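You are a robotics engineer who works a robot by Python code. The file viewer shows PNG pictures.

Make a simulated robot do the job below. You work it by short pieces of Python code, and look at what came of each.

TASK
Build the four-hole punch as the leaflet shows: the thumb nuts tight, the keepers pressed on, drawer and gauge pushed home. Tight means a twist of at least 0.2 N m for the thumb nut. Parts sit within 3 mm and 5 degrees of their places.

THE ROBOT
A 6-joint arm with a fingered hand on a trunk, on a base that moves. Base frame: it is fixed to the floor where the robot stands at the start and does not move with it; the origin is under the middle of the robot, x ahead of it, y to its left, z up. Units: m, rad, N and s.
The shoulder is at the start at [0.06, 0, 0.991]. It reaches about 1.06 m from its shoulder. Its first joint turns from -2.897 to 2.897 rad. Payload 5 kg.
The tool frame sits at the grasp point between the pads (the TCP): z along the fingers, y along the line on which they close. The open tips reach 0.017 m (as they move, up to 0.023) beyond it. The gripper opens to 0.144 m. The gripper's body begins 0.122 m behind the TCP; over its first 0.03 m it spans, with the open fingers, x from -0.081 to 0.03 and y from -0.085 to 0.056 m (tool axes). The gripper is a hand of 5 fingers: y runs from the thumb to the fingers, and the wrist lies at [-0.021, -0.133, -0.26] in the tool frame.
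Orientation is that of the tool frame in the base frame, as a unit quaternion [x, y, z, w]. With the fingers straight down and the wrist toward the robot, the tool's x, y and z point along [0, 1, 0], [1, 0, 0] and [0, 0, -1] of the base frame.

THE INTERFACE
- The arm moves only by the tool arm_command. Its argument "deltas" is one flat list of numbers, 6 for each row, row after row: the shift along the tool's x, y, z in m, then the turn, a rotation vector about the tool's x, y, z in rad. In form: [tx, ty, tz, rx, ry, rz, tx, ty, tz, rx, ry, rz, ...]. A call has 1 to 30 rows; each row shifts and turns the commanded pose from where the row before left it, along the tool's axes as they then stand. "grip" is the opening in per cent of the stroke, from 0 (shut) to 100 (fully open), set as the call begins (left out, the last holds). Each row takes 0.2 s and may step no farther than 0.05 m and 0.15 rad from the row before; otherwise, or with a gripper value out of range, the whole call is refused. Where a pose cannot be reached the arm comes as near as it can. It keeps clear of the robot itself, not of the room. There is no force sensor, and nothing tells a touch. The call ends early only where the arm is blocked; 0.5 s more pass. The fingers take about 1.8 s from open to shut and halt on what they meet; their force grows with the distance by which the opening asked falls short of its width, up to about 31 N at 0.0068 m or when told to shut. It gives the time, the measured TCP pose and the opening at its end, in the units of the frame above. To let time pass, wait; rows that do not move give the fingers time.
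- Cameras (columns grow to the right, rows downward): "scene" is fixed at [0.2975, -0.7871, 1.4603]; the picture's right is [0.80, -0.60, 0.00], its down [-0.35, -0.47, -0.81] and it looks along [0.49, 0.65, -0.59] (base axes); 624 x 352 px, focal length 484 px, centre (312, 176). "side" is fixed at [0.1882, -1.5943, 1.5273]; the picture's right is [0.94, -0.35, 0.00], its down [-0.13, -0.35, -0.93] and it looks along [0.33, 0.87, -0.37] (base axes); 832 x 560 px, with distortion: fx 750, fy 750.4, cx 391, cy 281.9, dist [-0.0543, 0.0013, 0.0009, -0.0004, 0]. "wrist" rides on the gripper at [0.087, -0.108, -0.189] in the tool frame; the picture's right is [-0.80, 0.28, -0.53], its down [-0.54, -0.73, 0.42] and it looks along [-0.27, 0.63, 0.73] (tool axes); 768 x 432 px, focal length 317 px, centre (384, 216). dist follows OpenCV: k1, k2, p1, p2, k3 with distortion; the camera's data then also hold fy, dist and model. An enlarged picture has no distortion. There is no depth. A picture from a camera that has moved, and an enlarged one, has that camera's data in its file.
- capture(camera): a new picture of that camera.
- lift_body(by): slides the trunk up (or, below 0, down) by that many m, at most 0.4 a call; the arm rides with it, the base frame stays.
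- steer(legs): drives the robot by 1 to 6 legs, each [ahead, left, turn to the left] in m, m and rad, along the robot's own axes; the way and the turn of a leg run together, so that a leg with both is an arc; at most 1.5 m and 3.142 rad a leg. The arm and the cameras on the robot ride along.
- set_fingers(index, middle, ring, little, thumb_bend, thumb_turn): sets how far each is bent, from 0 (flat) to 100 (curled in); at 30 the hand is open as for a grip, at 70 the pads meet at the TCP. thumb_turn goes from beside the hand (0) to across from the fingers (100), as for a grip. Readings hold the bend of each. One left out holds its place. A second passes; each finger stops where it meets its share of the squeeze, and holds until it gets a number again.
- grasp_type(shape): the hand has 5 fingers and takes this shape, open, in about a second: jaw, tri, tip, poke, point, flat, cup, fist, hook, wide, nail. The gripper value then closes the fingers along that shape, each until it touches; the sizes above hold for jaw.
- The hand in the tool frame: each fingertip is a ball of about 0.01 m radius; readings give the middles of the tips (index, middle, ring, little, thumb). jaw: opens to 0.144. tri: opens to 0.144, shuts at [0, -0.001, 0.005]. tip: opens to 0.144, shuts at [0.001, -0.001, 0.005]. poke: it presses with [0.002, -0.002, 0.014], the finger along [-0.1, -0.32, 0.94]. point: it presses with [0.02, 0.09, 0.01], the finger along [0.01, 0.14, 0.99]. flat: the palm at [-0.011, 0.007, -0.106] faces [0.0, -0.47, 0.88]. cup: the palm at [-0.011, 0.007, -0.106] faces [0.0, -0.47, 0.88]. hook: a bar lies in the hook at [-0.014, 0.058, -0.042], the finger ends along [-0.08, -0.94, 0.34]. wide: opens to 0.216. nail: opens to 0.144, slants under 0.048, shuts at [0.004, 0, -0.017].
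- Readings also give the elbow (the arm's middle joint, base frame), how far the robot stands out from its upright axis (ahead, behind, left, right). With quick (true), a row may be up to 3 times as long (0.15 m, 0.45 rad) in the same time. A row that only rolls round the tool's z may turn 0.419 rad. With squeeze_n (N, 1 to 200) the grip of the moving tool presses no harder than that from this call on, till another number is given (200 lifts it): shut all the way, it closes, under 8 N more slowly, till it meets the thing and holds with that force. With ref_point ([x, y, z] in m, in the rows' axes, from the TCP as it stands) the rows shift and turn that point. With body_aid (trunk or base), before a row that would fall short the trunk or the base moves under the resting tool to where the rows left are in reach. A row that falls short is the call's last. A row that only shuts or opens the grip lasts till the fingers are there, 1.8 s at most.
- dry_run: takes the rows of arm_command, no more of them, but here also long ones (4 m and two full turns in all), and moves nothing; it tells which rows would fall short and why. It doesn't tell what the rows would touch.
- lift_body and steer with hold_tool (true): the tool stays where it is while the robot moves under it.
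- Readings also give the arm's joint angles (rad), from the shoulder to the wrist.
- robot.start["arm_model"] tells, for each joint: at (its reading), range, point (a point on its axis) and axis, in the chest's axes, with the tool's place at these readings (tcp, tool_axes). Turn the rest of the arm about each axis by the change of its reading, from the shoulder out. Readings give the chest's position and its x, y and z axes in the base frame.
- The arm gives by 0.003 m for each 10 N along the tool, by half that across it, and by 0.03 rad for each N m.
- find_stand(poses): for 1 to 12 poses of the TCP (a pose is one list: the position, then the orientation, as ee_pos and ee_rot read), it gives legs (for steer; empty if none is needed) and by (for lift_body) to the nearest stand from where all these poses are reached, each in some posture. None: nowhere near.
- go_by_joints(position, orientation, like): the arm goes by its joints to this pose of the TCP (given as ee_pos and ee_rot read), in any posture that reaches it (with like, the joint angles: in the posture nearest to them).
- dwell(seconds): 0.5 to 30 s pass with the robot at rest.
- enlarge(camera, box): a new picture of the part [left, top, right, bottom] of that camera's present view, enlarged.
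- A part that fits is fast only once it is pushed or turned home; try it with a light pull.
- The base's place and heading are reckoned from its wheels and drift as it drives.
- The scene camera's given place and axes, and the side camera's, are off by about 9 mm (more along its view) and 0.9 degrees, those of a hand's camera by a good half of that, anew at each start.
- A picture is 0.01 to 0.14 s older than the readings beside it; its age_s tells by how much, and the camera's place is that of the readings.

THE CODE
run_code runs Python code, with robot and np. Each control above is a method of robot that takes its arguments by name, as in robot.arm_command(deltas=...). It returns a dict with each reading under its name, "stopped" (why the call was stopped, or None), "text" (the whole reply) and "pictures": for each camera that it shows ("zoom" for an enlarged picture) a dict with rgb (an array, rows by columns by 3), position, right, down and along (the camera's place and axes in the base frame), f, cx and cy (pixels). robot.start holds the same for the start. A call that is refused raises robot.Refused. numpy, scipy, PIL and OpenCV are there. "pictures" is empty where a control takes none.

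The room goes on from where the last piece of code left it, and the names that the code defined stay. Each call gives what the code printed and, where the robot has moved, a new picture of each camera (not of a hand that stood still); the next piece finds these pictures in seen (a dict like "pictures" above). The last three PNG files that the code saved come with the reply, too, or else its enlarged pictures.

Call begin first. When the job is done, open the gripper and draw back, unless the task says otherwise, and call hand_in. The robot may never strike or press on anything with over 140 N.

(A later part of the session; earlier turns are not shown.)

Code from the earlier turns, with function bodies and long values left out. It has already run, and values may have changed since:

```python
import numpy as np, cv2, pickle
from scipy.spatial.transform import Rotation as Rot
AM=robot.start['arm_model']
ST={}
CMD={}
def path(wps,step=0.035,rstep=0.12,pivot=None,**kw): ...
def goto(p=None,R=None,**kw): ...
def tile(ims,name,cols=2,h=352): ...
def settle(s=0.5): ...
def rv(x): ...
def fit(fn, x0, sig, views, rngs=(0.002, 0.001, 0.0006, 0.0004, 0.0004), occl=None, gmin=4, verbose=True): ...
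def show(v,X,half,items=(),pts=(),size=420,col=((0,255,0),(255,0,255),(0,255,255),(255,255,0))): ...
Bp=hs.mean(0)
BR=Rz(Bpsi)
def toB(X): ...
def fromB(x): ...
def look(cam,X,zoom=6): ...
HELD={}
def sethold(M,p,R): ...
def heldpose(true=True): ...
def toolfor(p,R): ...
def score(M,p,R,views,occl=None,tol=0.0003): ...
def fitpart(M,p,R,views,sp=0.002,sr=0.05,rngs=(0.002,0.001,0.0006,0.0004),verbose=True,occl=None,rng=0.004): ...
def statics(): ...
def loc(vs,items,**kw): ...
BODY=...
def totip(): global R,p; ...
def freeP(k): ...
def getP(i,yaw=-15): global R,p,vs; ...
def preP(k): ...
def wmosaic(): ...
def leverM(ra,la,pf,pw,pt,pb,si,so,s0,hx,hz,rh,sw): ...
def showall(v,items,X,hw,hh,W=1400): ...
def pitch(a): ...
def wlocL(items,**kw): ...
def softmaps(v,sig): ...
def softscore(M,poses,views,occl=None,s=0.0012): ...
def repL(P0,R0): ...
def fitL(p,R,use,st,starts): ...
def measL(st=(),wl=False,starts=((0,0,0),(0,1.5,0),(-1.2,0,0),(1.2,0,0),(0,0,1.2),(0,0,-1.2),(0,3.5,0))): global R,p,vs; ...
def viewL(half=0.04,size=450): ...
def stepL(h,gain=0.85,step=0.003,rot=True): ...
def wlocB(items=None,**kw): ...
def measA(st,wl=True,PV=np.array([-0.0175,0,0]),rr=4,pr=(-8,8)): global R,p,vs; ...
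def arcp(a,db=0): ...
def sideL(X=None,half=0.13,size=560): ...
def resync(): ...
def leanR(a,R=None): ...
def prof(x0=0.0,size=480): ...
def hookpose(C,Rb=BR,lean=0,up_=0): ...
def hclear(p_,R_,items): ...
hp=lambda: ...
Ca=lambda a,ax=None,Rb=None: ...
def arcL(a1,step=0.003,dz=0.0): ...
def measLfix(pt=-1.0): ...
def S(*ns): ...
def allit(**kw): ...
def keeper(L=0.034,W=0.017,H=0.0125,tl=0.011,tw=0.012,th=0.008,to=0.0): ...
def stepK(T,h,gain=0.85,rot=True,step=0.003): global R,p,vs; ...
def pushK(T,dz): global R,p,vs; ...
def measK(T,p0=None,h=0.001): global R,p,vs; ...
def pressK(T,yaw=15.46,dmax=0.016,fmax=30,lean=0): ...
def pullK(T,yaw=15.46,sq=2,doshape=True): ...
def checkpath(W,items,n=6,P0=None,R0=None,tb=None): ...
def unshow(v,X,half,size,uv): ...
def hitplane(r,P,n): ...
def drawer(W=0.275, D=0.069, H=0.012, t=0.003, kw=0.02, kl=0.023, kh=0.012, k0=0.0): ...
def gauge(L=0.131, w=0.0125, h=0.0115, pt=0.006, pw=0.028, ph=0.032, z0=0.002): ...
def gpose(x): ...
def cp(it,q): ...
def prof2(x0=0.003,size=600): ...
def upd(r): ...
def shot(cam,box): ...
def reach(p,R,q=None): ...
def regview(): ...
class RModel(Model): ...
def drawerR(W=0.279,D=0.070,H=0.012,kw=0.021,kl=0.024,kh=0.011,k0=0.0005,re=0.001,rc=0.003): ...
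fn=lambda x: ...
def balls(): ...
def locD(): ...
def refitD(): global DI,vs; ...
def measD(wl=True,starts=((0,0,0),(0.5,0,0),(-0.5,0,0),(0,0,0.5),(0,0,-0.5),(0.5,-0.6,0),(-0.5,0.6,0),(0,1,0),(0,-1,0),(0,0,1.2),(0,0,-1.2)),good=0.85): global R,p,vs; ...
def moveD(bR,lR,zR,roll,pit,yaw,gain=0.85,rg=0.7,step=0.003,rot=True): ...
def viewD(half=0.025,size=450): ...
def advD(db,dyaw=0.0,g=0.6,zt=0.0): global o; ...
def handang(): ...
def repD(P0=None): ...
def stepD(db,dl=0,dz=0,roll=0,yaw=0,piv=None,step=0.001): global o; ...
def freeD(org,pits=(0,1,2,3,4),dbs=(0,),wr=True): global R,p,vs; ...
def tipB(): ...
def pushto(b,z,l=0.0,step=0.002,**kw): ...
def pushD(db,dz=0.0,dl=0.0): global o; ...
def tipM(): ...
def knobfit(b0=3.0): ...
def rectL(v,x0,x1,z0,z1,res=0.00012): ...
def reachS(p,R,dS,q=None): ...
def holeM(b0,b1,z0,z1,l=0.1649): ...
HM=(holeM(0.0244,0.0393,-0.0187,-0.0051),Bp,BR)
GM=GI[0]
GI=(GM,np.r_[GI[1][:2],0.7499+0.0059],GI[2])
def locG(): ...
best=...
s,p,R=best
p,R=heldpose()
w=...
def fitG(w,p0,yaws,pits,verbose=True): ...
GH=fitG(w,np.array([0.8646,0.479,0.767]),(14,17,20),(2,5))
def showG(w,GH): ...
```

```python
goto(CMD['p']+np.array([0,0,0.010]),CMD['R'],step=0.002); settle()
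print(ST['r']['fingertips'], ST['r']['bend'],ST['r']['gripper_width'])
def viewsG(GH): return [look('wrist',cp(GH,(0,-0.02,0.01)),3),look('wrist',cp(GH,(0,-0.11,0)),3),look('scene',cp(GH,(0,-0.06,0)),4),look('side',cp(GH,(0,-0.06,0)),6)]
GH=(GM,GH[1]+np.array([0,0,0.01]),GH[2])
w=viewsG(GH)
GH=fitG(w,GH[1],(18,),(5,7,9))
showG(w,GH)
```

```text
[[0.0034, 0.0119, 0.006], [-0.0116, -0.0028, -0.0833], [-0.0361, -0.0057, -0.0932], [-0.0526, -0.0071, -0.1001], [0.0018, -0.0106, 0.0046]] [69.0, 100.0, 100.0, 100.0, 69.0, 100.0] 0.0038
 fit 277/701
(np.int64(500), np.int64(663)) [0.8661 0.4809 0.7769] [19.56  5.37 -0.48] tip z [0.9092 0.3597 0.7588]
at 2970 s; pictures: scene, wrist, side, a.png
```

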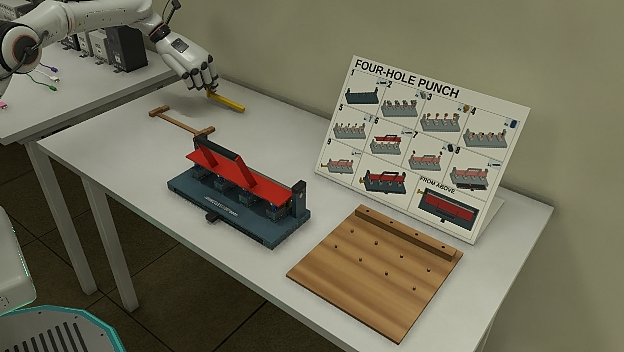

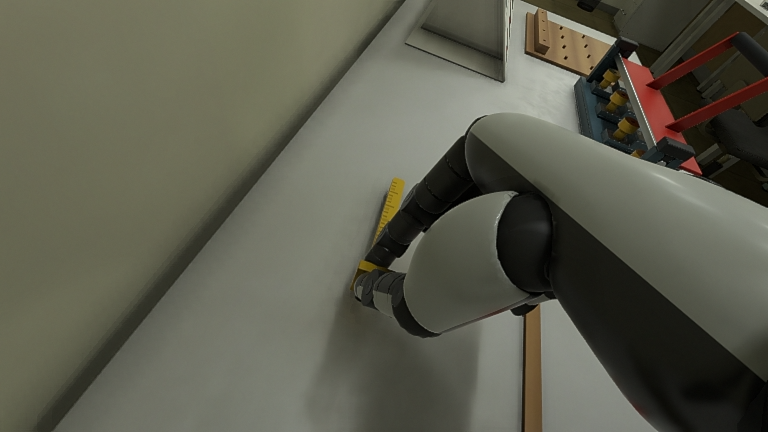

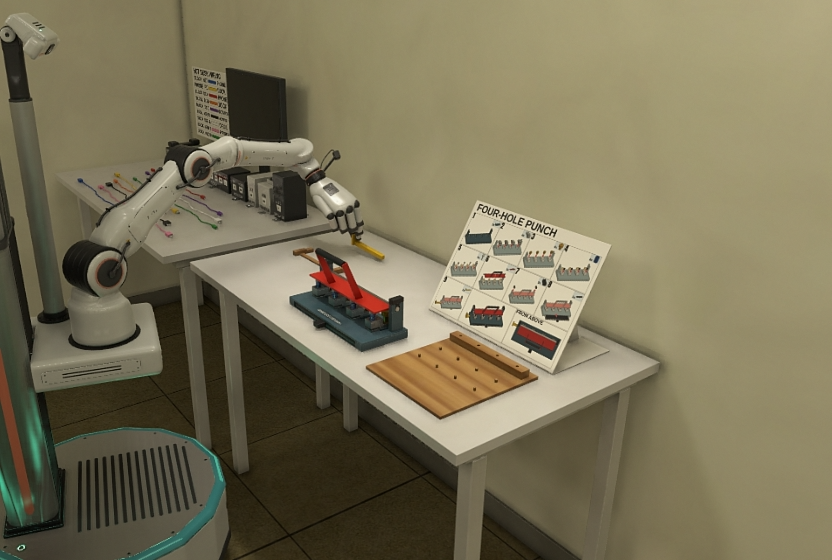

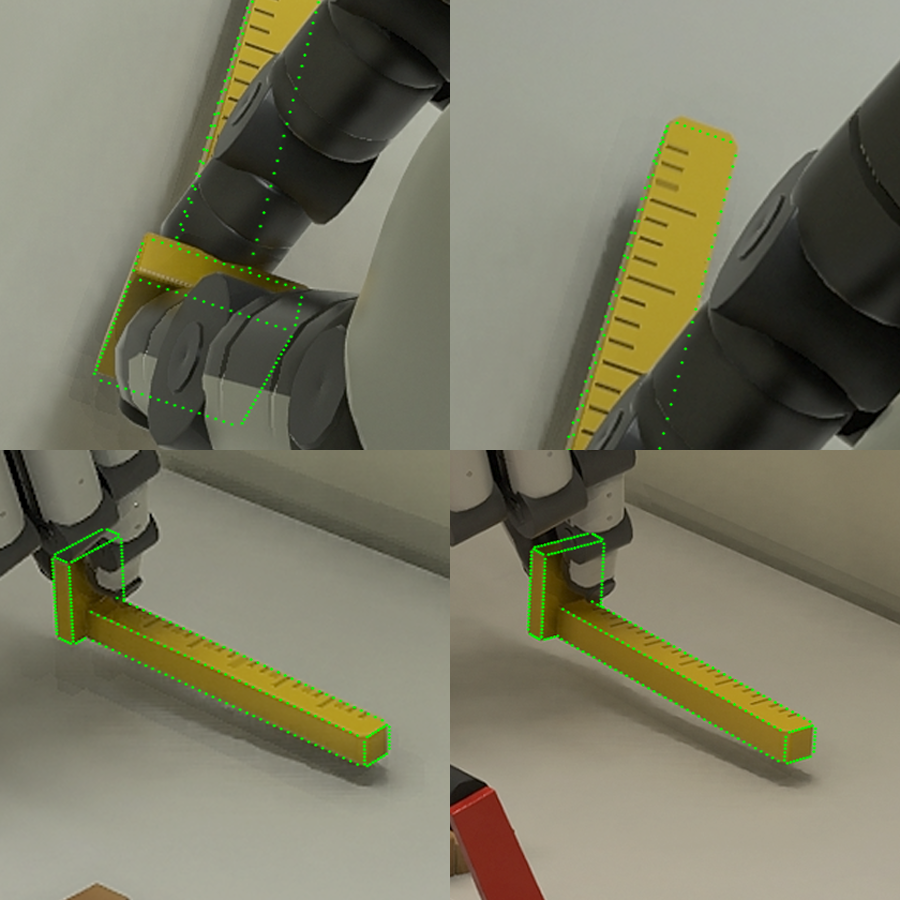

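```python
def tipspx():
    v=shot('wrist',[330,150,450,330]); return v
ims=[]
for i in range(4):
    settle(1.0); v=tipspx(); ims.append(v['rgb']); print(ST['r']['t'],ST['r']['fingertips'][0],ST['r']['fingertips'][4],ST['r']['gripper_width'])
tile(ims,'a.png',4,500)
print([im.shape for im in ims])
for im in ims:
    hsv=cv2.cvtColor(im,cv2.COLOR_RGB2HSV); m=(hsv[...,1]>150)&(hsv[...,2]>100)&(hsv[...,0]>15)&(hsv[...,0]<35)
    ys,xs=np.nonzero(m); k=ys<ys.min()+40; print(ys.min(),xs[k].mean().round(2),ys[k].mean().round(2))
```

```text
2971.3 [0.0034, 0.0119, 0.006] [0.0018, -0.0106, 0.0046] 0.0038
2972.3 [0.0025, 0.0111, 0.0062] [0.0018, -0.0106, 0.0046] 0.0038
2973.3 [0.0025, 0.0111, 0.0062] [0.0018, -0.0106, 0.0046] 0.0038
2974.3 [0.0025, 0.0111, 0.0062] [0.0018, -0.0106, 0.0046] 0.0038
[(432, 768, 3), (432, 768, 3), (432, 768, 3), (432, 768, 3)]
66 400.32 87.5
66 400.94 87.48
66 400.92 87.49
66 400.86 87.53
at 2974 s; pictures: scene, wrist, side
```

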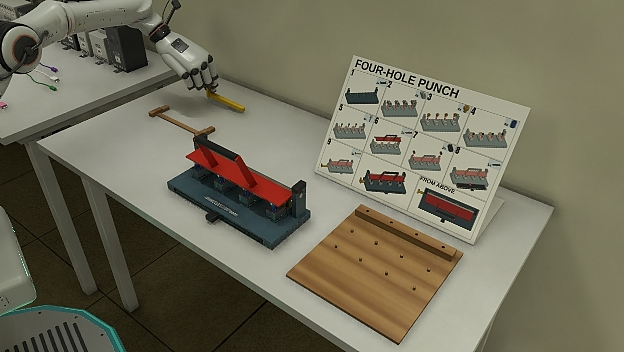

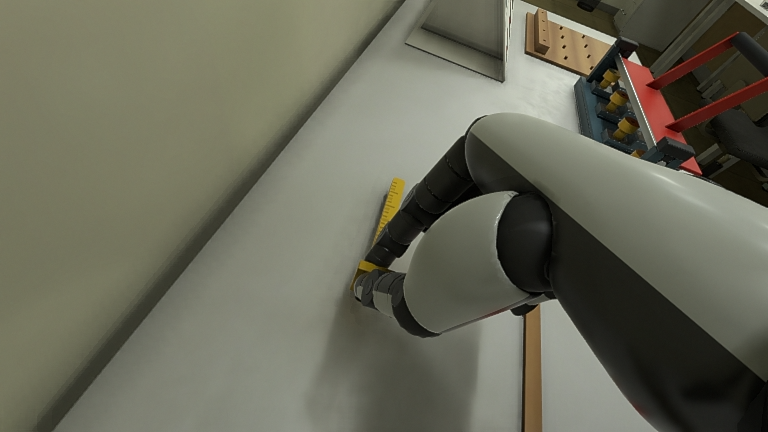

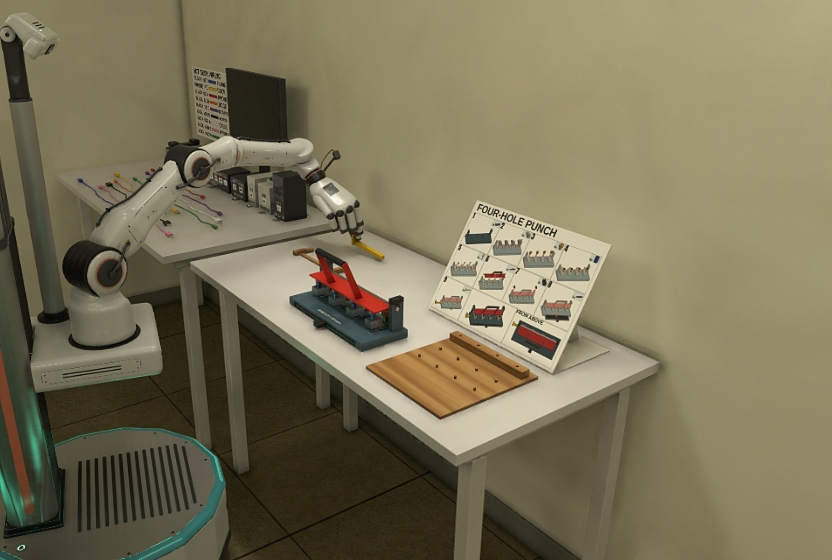

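```python
ST['tp']=ST['p']+np.array([-0.0003,-0.0007,-0.0012]); ST['tR']=ST['R'].copy()
sethold(*GH)
print('now B',toB(GH[1]), 'tip',toB(cp(GH,(0,-0.1298,0))))
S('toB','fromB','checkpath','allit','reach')
def gp(b,l,z): return fromB(np.array([b,l,z]))
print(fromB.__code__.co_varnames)
```

```text
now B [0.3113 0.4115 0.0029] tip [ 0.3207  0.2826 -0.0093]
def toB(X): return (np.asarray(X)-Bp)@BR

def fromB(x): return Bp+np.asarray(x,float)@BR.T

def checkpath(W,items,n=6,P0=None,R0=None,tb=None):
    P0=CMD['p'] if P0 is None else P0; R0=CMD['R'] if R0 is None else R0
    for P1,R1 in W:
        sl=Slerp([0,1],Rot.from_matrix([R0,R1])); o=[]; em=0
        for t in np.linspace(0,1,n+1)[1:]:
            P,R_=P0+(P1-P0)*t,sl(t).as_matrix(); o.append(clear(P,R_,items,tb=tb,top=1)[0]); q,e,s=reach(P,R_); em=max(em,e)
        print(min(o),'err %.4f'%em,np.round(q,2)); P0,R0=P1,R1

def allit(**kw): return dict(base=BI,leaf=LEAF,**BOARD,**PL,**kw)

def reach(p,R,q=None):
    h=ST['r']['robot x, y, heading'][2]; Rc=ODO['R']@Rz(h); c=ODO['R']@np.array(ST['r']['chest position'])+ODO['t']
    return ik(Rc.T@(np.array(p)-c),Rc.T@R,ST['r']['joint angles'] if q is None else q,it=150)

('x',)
at 2974 s; pictures: none, as the robot has not moved
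```

```python
def gp(b,l,z): return fromB(np.array([b,l,z])/1000)
W=[toolfor(gp(311,411,40),BR),toolfor(gp(31.8,330,40),BR),toolfor(gp(31.8,330,-5),BR),toolfor(gp(31.8,305,-11.5),BR),toolfor(gp(31.8,232,-11.5),BR)]
checkpath(W,allit())
for p,R in W: print((toB(p)*1000).round(1))
print(np.round(W[-1][1].T@BR,3))
```

```text
(41.9, 'table', (2, 11, 6)) err 0.0656 [-0.25  1.73  0.    0.47  1.86  2.32 -0.59]
(72.0, 'table', (2, -11, 5)) err 1.1143 [-0.19  2.06  0.    0.03 -1.07  1.64 -3.  ]
(27.0, 'table', (2, -11, 5)) err 1.0647 [-0.58  1.11  0.    2.06 -2.79  2.56 -2.4 ]
(20.5, 'table', (2, -11, 5)) err 0.9782 [-0.23  2.06  0.    0.03 -2.51  1.69 -3.  ]
(20.5, 'table', (2, -11, 5)) err 1.0273 [-0.16  1.93  0.    0.08 -2.86  2.86 -3.  ]
[307.1 416.2  64.2]
[ 27.9 335.2  64.2]
[ 27.9 335.2  19.2]
[ 27.9 310.2  12.7]
[ 27.9 237.2  12.7]
[[ 0.941 -0.023  0.338]
 [-0.057 -0.994  0.091]
 [ 0.334 -0.105 -0.937]]
at 2974 s; pictures: none, as the robot has not moved
```

```python
print(ST['r']['joint angles'])
q,e,s=reach(CMD['p'],CMD['R']); print(q.round(2),e)
for p,R in W:
    q,e,s=reach(p,R); print(q.round(2),round(e,4))
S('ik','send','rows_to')
```

```text
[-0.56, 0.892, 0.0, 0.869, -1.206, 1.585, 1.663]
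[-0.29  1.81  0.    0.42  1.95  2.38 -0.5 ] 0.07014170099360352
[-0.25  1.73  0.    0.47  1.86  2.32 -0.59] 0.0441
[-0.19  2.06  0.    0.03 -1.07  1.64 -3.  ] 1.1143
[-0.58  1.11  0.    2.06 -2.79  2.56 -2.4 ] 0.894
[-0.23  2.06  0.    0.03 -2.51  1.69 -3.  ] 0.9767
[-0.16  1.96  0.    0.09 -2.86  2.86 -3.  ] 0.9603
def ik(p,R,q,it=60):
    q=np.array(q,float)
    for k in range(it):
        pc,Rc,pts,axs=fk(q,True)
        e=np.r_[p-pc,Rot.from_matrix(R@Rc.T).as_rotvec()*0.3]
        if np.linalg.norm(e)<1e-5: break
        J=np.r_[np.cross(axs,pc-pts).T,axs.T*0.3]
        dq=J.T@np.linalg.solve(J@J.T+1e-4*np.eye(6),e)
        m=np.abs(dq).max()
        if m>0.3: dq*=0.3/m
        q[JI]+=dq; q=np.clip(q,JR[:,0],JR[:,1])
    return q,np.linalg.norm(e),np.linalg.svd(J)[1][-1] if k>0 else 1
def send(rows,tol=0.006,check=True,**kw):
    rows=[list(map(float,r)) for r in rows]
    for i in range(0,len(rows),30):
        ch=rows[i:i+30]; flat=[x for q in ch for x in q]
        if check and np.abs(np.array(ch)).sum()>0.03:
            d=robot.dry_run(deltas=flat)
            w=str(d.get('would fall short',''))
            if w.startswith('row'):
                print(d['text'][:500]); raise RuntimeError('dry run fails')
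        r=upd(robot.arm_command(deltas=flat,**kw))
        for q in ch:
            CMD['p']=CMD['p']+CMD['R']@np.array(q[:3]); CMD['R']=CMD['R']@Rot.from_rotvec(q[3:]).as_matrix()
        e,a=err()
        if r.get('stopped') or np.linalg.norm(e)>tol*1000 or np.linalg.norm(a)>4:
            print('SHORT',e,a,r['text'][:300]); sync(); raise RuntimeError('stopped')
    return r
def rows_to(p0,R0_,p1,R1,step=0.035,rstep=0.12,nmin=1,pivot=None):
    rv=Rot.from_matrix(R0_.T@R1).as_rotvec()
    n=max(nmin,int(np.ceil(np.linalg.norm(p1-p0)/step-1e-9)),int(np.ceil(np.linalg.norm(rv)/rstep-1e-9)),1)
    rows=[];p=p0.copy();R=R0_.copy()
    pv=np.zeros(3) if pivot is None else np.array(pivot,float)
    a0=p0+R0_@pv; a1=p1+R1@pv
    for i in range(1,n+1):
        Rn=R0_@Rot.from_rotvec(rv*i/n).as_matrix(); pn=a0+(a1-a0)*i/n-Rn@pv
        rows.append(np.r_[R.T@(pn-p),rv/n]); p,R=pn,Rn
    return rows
at 2974 s; pictures: none, as the robot has not moved
```

```python
import types
R0=np.array(AM['tool_axes']).T
import dis
def gl(f): 
    out=set()
    def rec(c):
        for i in dis.get_instructions(c):
            if i.opname=='LOAD_GLOBAL': out.add(i.argval)
        for k_ in c.co_consts:
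            if isinstance(k_,types.CodeType): rec(k_)
    rec(f.__code__); return out
for n_,f_ in list(globals().items()):
    if isinstance(f_,types.FunctionType) and f_.__globals__ is globals():
        h_=gl(f_)&{'W','q','e','p','R','r','v','ims','im','ys','xs','am','n','f','hit','s','w','m','k','i','pi','ya','best','GH','gp'}
        if h_: print(n_,h_)
print(reach(CMD['p'],CMD['R'])[:2])
checkpath(W,allit())
```

```text
seatspring {'p', 'R'}
placespring {'p', 'R'}
springerr {'p', 'R'}
meas2 {'p', 'R'}
totip {'p', 'R'}
measP {'p', 'R'}
overP {'p', 'R'}
downP {'p', 'R'}
getP {'p'}
preP {'p'}
measL {'p', 'R'}
repL {'p', 'R'}
viewL {'p', 'R'}
stepL {'p', 'R'}
measA {'p', 'R'}
arcL {'p', 'R'}
stepK {'p', 'R'}
pushK {'p', 'R'}
measK {'p', 'R'}
measD {'p', 'R'}
viewD {'p', 'R'}
refitD {'p', 'R'}
moveD {'p', 'R'}
advD {'p', 'R'}
_repD {'p', 'R'}
stepD {'p', 'R'}
freeD {'p', 'R'}
(array([-0.5667,  0.8844,  0.    ,  0.886 , -1.2052,  1.5752,  1.6695]), np.float64(2.2435851802689645e-07))
(41.9, 'table', (2, 11, 6)) err 0.0000 [-0.6   0.99  0.    0.65 -1.39  1.85  1.52]
(72.0, 'table', (2, -11, 5)) err 0.0000 [-0.63  0.08  0.    2.03 -1.29  1.46  2.06]
(27.0, 'table', (2, -11, 5)) err 0.0000 [-0.63  0.14  0.    2.08 -1.29  1.37  2.19]
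(20.5, 'table', (2, -11, 5)) err 0.0000 [-0.58  0.13  0.    2.11 -1.3   1.31  2.2 ]
(20.5, 'table', (2, -11, 5)) err 0.0000 [-0.41  0.09  0.    2.16 -1.32  1.17  2.17]
at 2974 s; pictures: none, as the robot has not moved
```

```python
path(W[:1],step=0.005,rstep=0.03)
path(W[1:2],step=0.012,rstep=0.03)
path(W[2:3],step=0.006,rstep=0.03); settle(1.0)
print(ST['r']['fingertips'][0],ST['r']['fingertips'][4],ST['r']['gripper_width'])
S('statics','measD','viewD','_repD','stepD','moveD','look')
```

```text
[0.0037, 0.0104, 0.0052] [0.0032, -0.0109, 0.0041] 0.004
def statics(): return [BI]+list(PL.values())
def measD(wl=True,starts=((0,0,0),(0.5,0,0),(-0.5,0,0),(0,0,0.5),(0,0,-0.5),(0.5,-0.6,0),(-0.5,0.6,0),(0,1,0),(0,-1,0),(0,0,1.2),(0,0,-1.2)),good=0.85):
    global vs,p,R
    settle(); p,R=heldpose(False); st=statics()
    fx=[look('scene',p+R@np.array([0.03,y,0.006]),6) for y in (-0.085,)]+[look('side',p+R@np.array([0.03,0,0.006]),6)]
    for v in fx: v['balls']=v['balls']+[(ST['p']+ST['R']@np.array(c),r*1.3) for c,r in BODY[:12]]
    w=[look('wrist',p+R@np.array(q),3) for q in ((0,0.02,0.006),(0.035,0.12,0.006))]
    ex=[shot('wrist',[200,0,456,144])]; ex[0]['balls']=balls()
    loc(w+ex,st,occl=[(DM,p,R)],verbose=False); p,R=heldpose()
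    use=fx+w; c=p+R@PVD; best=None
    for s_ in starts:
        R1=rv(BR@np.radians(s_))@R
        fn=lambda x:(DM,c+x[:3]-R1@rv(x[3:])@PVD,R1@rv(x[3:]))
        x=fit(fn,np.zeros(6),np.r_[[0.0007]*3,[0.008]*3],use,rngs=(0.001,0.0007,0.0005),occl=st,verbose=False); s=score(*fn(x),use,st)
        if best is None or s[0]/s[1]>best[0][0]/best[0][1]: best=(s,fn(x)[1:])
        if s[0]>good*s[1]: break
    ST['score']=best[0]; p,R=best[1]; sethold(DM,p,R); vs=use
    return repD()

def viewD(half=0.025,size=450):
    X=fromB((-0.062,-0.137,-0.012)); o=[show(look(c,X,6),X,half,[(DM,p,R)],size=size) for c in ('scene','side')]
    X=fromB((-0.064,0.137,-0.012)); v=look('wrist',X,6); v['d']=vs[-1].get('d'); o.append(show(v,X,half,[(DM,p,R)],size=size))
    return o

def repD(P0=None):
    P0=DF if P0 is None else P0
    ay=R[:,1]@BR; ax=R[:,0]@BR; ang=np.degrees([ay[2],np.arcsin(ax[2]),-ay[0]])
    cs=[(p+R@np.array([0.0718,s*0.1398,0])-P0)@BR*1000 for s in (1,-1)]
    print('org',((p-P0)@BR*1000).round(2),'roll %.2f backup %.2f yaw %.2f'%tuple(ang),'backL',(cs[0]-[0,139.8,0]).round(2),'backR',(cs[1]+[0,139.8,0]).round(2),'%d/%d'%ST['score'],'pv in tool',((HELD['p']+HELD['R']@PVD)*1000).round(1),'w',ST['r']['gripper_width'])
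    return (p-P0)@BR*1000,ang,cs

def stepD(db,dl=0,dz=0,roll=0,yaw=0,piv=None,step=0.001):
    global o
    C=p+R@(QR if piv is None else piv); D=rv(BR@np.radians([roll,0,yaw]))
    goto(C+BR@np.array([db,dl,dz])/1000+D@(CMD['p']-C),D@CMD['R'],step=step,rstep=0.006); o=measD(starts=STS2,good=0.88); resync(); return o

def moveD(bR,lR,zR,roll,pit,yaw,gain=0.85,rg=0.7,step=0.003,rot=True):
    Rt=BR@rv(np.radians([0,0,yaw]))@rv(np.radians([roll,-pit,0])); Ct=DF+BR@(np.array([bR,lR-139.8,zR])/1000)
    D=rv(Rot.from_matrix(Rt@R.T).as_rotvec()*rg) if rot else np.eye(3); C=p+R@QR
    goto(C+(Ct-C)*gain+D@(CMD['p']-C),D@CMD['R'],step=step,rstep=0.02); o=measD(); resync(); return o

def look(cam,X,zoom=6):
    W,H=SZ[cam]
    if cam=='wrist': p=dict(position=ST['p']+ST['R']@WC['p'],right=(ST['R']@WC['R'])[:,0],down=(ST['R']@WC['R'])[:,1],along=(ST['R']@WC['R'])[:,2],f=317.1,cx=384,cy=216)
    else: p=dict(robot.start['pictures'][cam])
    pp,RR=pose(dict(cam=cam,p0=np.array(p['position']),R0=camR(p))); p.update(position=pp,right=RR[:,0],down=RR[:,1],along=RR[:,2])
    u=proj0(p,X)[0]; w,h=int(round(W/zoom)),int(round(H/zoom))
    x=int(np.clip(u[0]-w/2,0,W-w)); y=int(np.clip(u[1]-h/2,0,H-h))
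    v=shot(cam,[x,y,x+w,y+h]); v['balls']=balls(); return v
at 2985 s; pictures: scene, wrist, side
```

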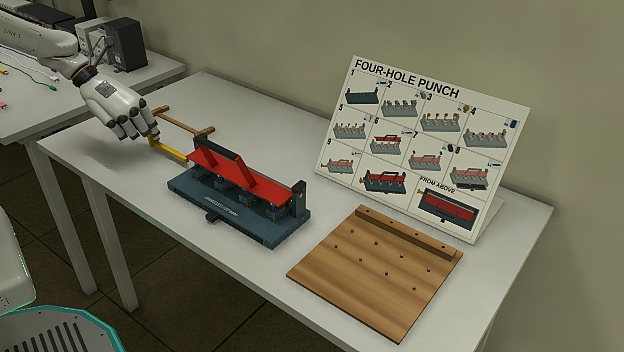

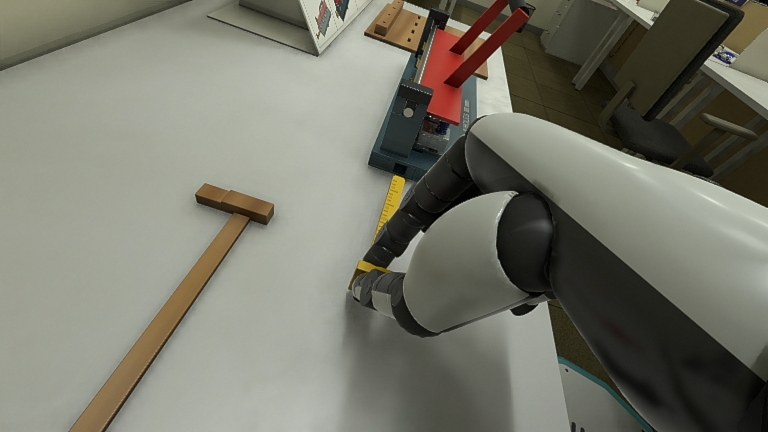

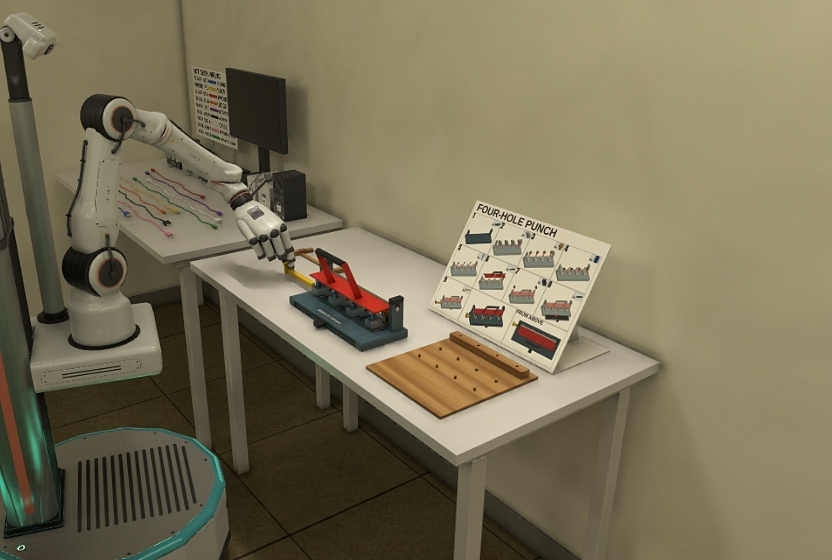

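```python
print(type(HM), HM[1:] if isinstance(HM,tuple) else None)
HI=HM if isinstance(HM,tuple) else (HM,Bp,BR)
TIPG=np.array([0,-0.1298,0.]); PVG=np.array([0,0.004,0.0215])
HC=np.array([31.85,164.9,-11.9])
def repG():
    t=toB(GH[1]+GH[2]@TIPG)*1000; o=toB(GH[1])*1000; a=Rot.from_matrix(BR.T@GH[2]).as_euler('ZXY',degrees=True)
    print('tip-hole',(t-HC).round(2),'plate',(o-HC).round(2),'yaw %.2f tipdown %.2f roll %.2f'%tuple(a),'%d/%d'%ST['score'],'pv',((HELD['p']+HELD['R']@PVG)*1000).round(1),'w',ST['r']['gripper_width'])
    return t-HC,o-HC,a
def measG(starts=((0,0,0),(0.6,0,0),(-0.6,0,0),(0,0,0.6),(0,0,-0.6),(1.5,0,0),(-1.5,0,0),(0,0,1.5),(0,0,-1.5)),good=0.8):
    global GH,VG
    settle(); p,R=heldpose(False); st=statics()+[HI]
    fx=[look('scene',p+R@np.array([0,-0.05,0.0]),6),look('side',p+R@np.array([0,-0.05,0.0]),6)]
    for v in fx: v['balls']=v['balls']+[(ST['p']+ST['R']@np.array(c),r*1.2) for c,r in BODY[:12]]
    w=[look('wrist',fromB(HC/1000),5),look('wrist',p+R@np.array([0,-0.03,0.01]),3)]
    ex=[look('wrist',fromB((0.02,0.08,0.05)),2)]
    loc(w+ex,st,occl=[(GM,p,R)],verbose=False); p,R=heldpose()
    use=fx+w; c=p+R@PVG; best=None
    for s_ in starts:
        R1=rv(BR@np.radians(s_))@R
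        fn=lambda x:(GM,c+x[:3]-R1@rv(x[3:])@PVG,R1@rv(x[3:]))
        x=fit(fn,np.zeros(6),np.r_[[0.001]*3,0.015,0.03,0.015],use,rngs=(0.0012,0.0008,0.0005),occl=st,verbose=False); s=score(*fn(x),use,st)
        if best is None or s[0]/s[1]>best[0][0]/best[0][1]: best=(s,fn(x)[1:])
        if s[0]>good*s[1]: break
    ST['score']=best[0]; sethold(GM,*best[1]); GH=(GM,)+tuple(best[1]); VG=use
    return repG()
def viewG():
    X=fromB(HC/1000+[0,0.008,0]); c=cp(GH,(0,-0.05,0.005))
    tile([show(VG[2],X,0.025,[GH,HI],size=450),show(VG[2],X,0.025,[],size=450),show(VG[3],cp(GH,(0,-0.015,0.01)),0.04,[GH],size=450),show(VG[0],c,0.07,[GH],size=450),show(VG[1],c,0.07,[GH],size=450)],'a.png',3,450)
o=measG(); resync(); viewG()
```

```text
<class 'tuple'> (array([0.6754, 0.0014, 0.774 ]), array([[ 0.964 , -0.2659,  0.    ],
       [ 0.2659,  0.964 ,  0.    ],
       [ 0.    ,  0.    ,  1.    ]]))
tip-hole [-0.45 33.82  9.84] plate [  0.92 163.59   7.43] yaw -0.60 tipdown -1.06 roll -0.96 518/651 pv [ 2.6 -0.4  3.9] w 0.004
at 2985 s; pictures: scene, wrist, side, a.png
```

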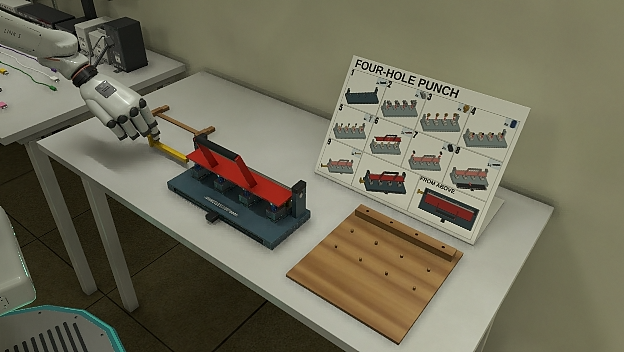

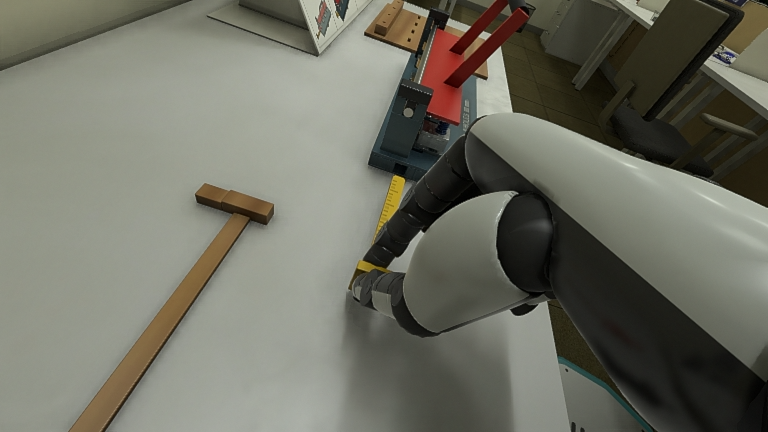

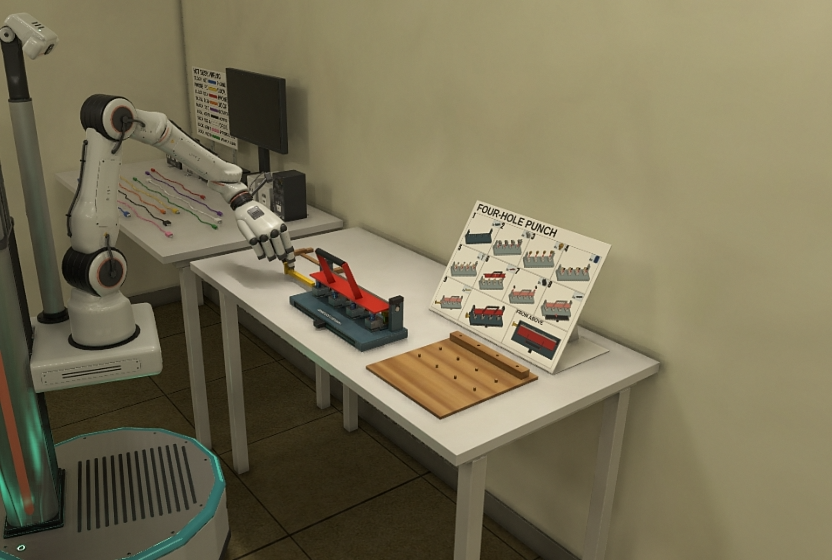

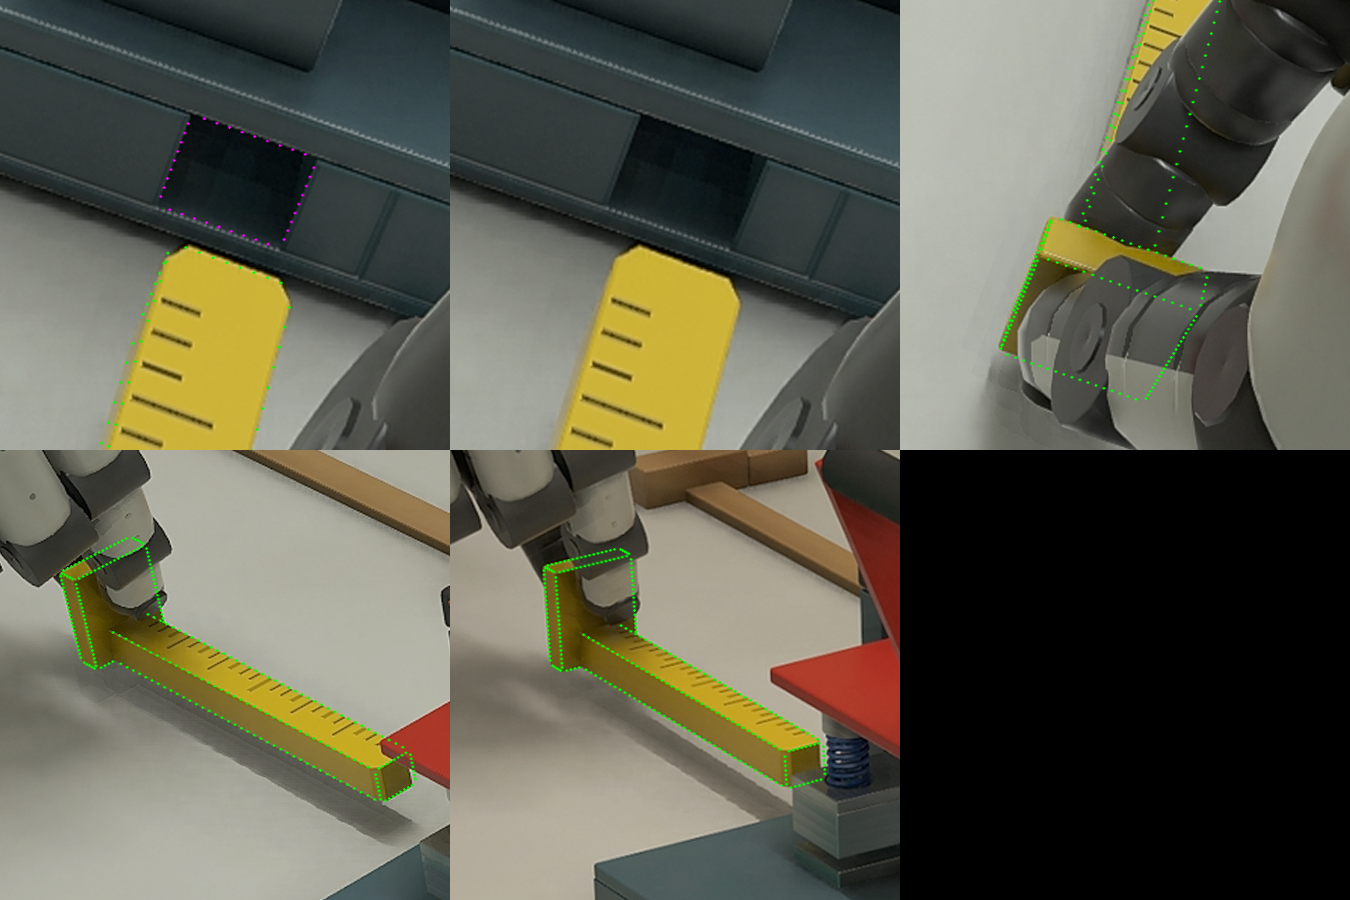

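```python
def moveG(b,l,z,yaw=0,pit=0,roll=0,gain=1.0,rg=0.8,step=0.003,rot=True):
    Rt=BR@Rot.from_euler('ZXY',[yaw,pit,roll],degrees=True).as_matrix(); Ct=fromB((HC+[b,l,z])/1000)
    D=rv(Rot.from_matrix(Rt@GH[2].T).as_rotvec()*rg) if rot else np.eye(3); C=GH[1]+GH[2]@TIPG
    goto(C+(Ct-C)*gain+D@(CMD['p']-C),D@CMD['R'],step=step,rstep=0.01); o=measG(); resync(); return o
o=moveG(0,14,0.5)
o=moveG(0,7,0.4); viewG()
```

```text
tip-hole [-0.82 14.42  0.25] plate [ -0.36 144.22  -0.04] yaw -0.21 tipdown -0.13 roll -0.76 484/605 pv [ 2.5 -0.4  4.1] w 0.004
tip-hole [0.39 6.74 0.18] plate [  0.35 136.54   0.16] yaw 0.02 tipdown -0.01 roll 0.06 473/587 pv [ 2.6 -0.4  4.1] w 0.004
at 2989 s; pictures: scene, wrist, side, a.png
```

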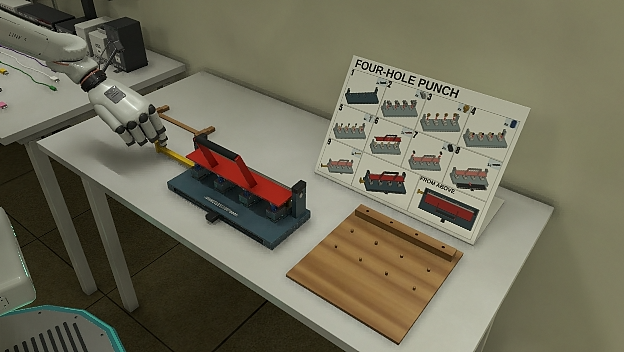

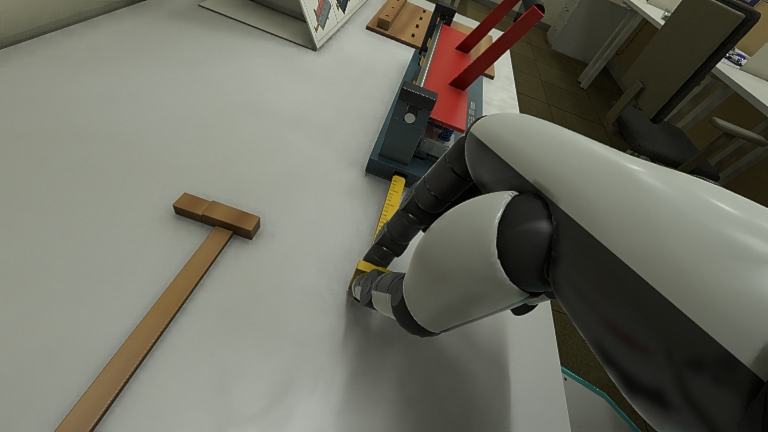

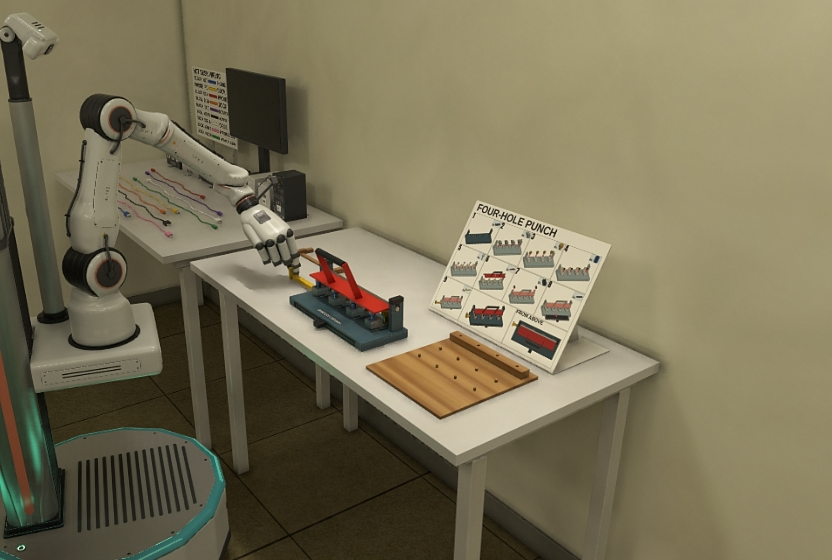

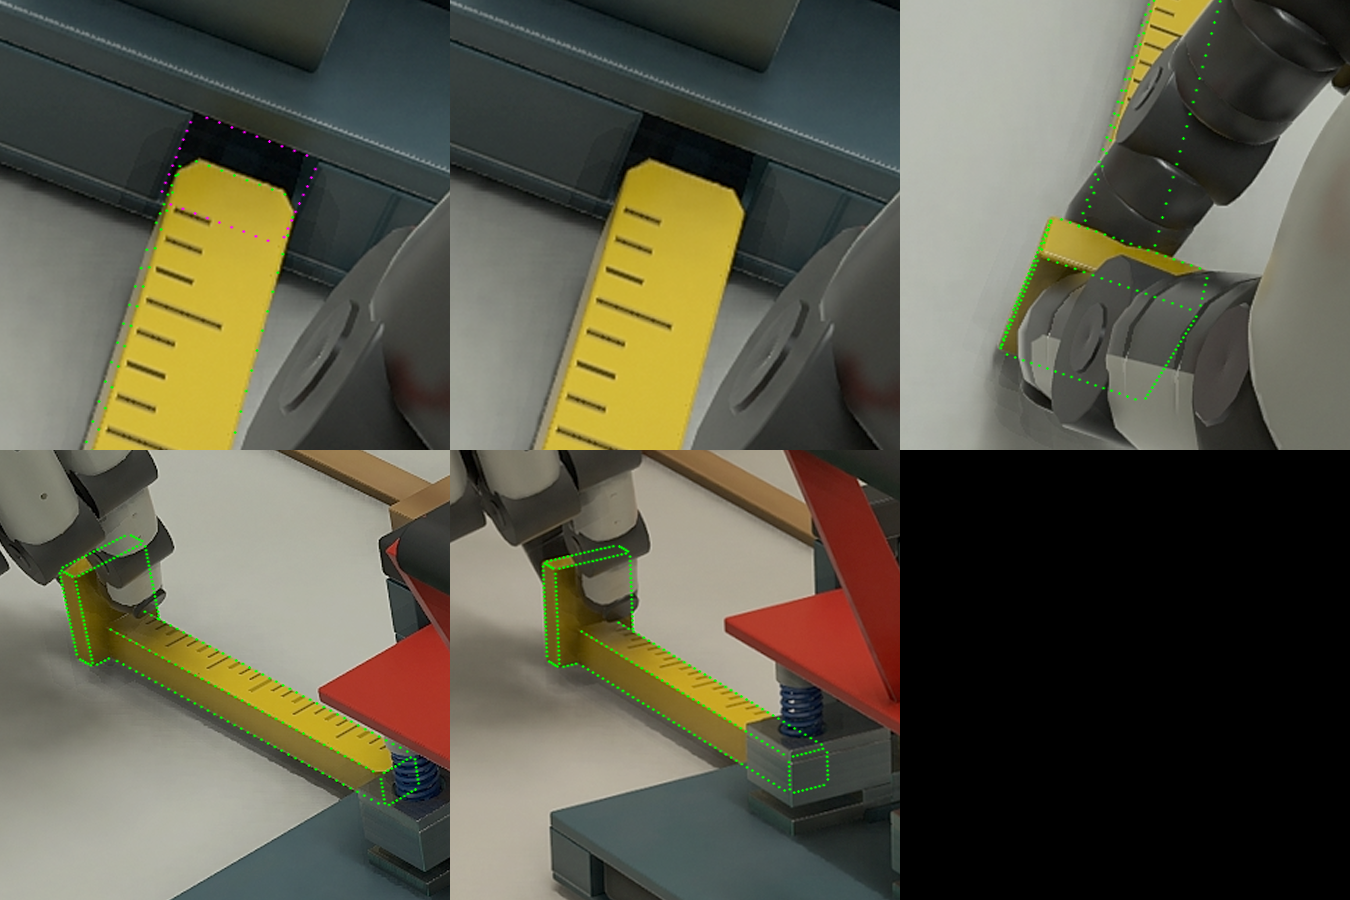

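```python
def stepG(dl,db=0,dz=0,step=0.001):
    goto(CMD['p']+BR@np.array([db,dl,dz])/1000,CMD['R'],step=step); o=measG(); resync(); return o
o=stepG(-4.5,-0.2,0.1)
o=stepG(-2.5,-np.clip(o[0][0],-.4,.4)*0.7,np.clip(0.2-o[0][2],-.4,.4)*0.7)
o=stepG(-2.0); viewG()
```

```text
tip-hole [0.94 1.67 2.56] plate [ -0.43 131.45   1.25] yaw 0.61 tipdown -0.58 roll 0.57 121/573 pv [2.5 0.  3. ] w 0.0038
tip-hole [0.9  0.01 1.24] plate [ -0.7  129.8    1.18] yaw 0.71 tipdown -0.03 roll 1.23 122/561 pv [ 2.7 -0.1  3. ] w 0.0037
tip-hole [-3.75 -1.14  1.67] plate [ -1.35 128.63   1.52] yaw -1.06 tipdown -0.06 roll 0.24 129/513 pv [ 2.5 -0.6  2.3] w 0.0039
at 2994 s; pictures: scene, wrist, side, a.png
```

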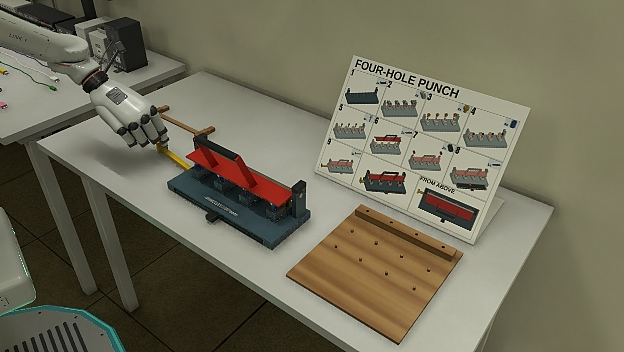

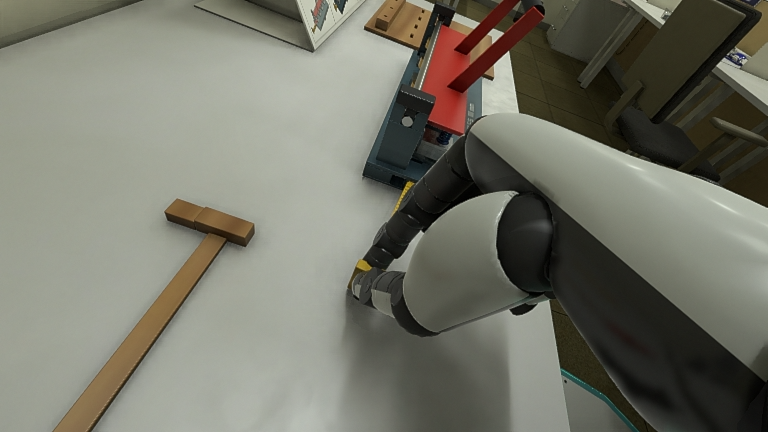

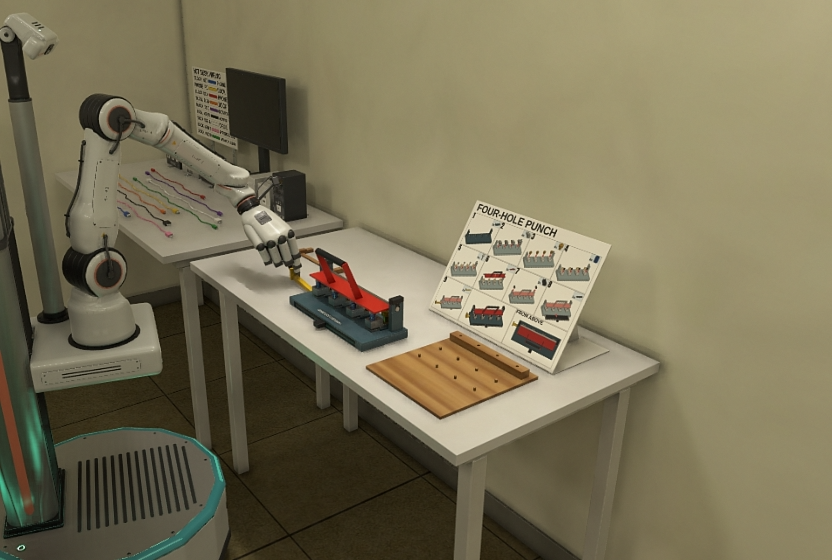

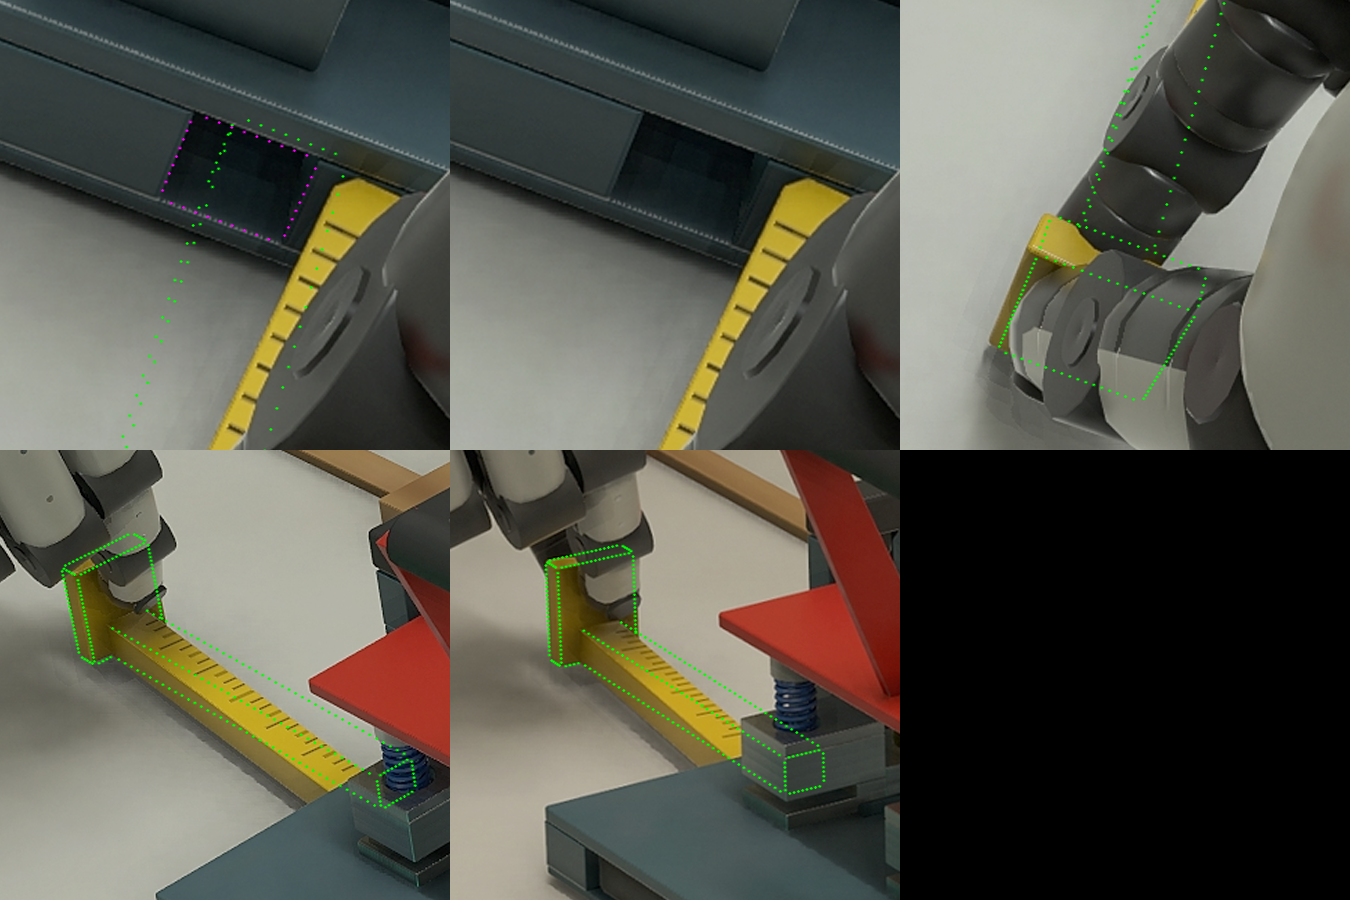

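```python
print(ST['r']['fingertips'][0],ST['r']['fingertips'][4],ST['r']['gripper_width'],ST['r']['bend'])
def wideG(views,yaws,pits,st=None):
    global GH
    p,R=heldpose(); c=p+R@PVG; best=None; st=statics() if st is None else st
    for ya in yaws:
        for pi in pits:
            R1=BR@Rot.from_euler('ZXY',[ya,pi,0],degrees=True).as_matrix()
            fn=lambda x:(GM,c+x[:3]-R1@rv(x[3:])@PVG,R1@rv(x[3:]))
            x=fit(fn,np.zeros(6),np.r_[[0.0015]*3,0.03,0.04,0.03],views,rngs=(0.002,0.0012,0.0008,0.0005),occl=st,verbose=False); s=score(*fn(x),views,st)
            if best is None or s[0]/s[1]>best[0][0]/best[0][1]: best=(s,fn(x)[1:])
    ST['score']=best[0]; sethold(GM,*best[1]); GH=(GM,)+tuple(best[1]); return repG()
o=wideG(VG,(-10,-8,-6),(0,2,4))
goto(CMD['p']+BR@np.array([0,0.010,0]),CMD['R'],step=0.002); settle()
print(ST['r']['fingertips'][0],ST['r']['fingertips'][4],ST['r']['gripper_width'],ST['r']['bend'])
o=measG(); resync()
if ST['score'][0]<0.6*ST['score'][1]: o=wideG(VG,(-12,-9,-6,-3,0),(0,2,4))
viewG()
```

```text
[0.0046, 0.0083, 0.0054] [0.0039, -0.011, 0.004] 0.0039 [70.0, 100.0, 100.0, 100.0, 70.0, 100.0]
tip-hole [-16.9    1.29   0.14] plate [ -0.27 130.02   0.38] yaw -7.36 tipdown 0.11 roll 0.15 385/458 pv [ 3.6 -2.1  3.7] w 0.0039
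[0.0022, 0.0086, 0.0047] [0.0009, -0.0086, 0.0037] 0.0033 [70.0, 100.0, 100.0, 100.0, 70.0, 100.0]
tip-hole [-13.71   9.88  -0.43] plate [ -0.95 139.04   1.16] yaw -5.64 tipdown 0.70 roll 0.25 114/501 pv [ 3.1 -1.3  3.4] w 0.0033
tip-hole [ 3.95  8.93 -5.95] plate [ -1.48 138.47   0.3 ] yaw 2.40 tipdown 2.76 roll 0.09 487/591 pv [1.8 0.1 3.9] w 0.0033
at 2996 s; pictures: scene, wrist, side, a.png
```

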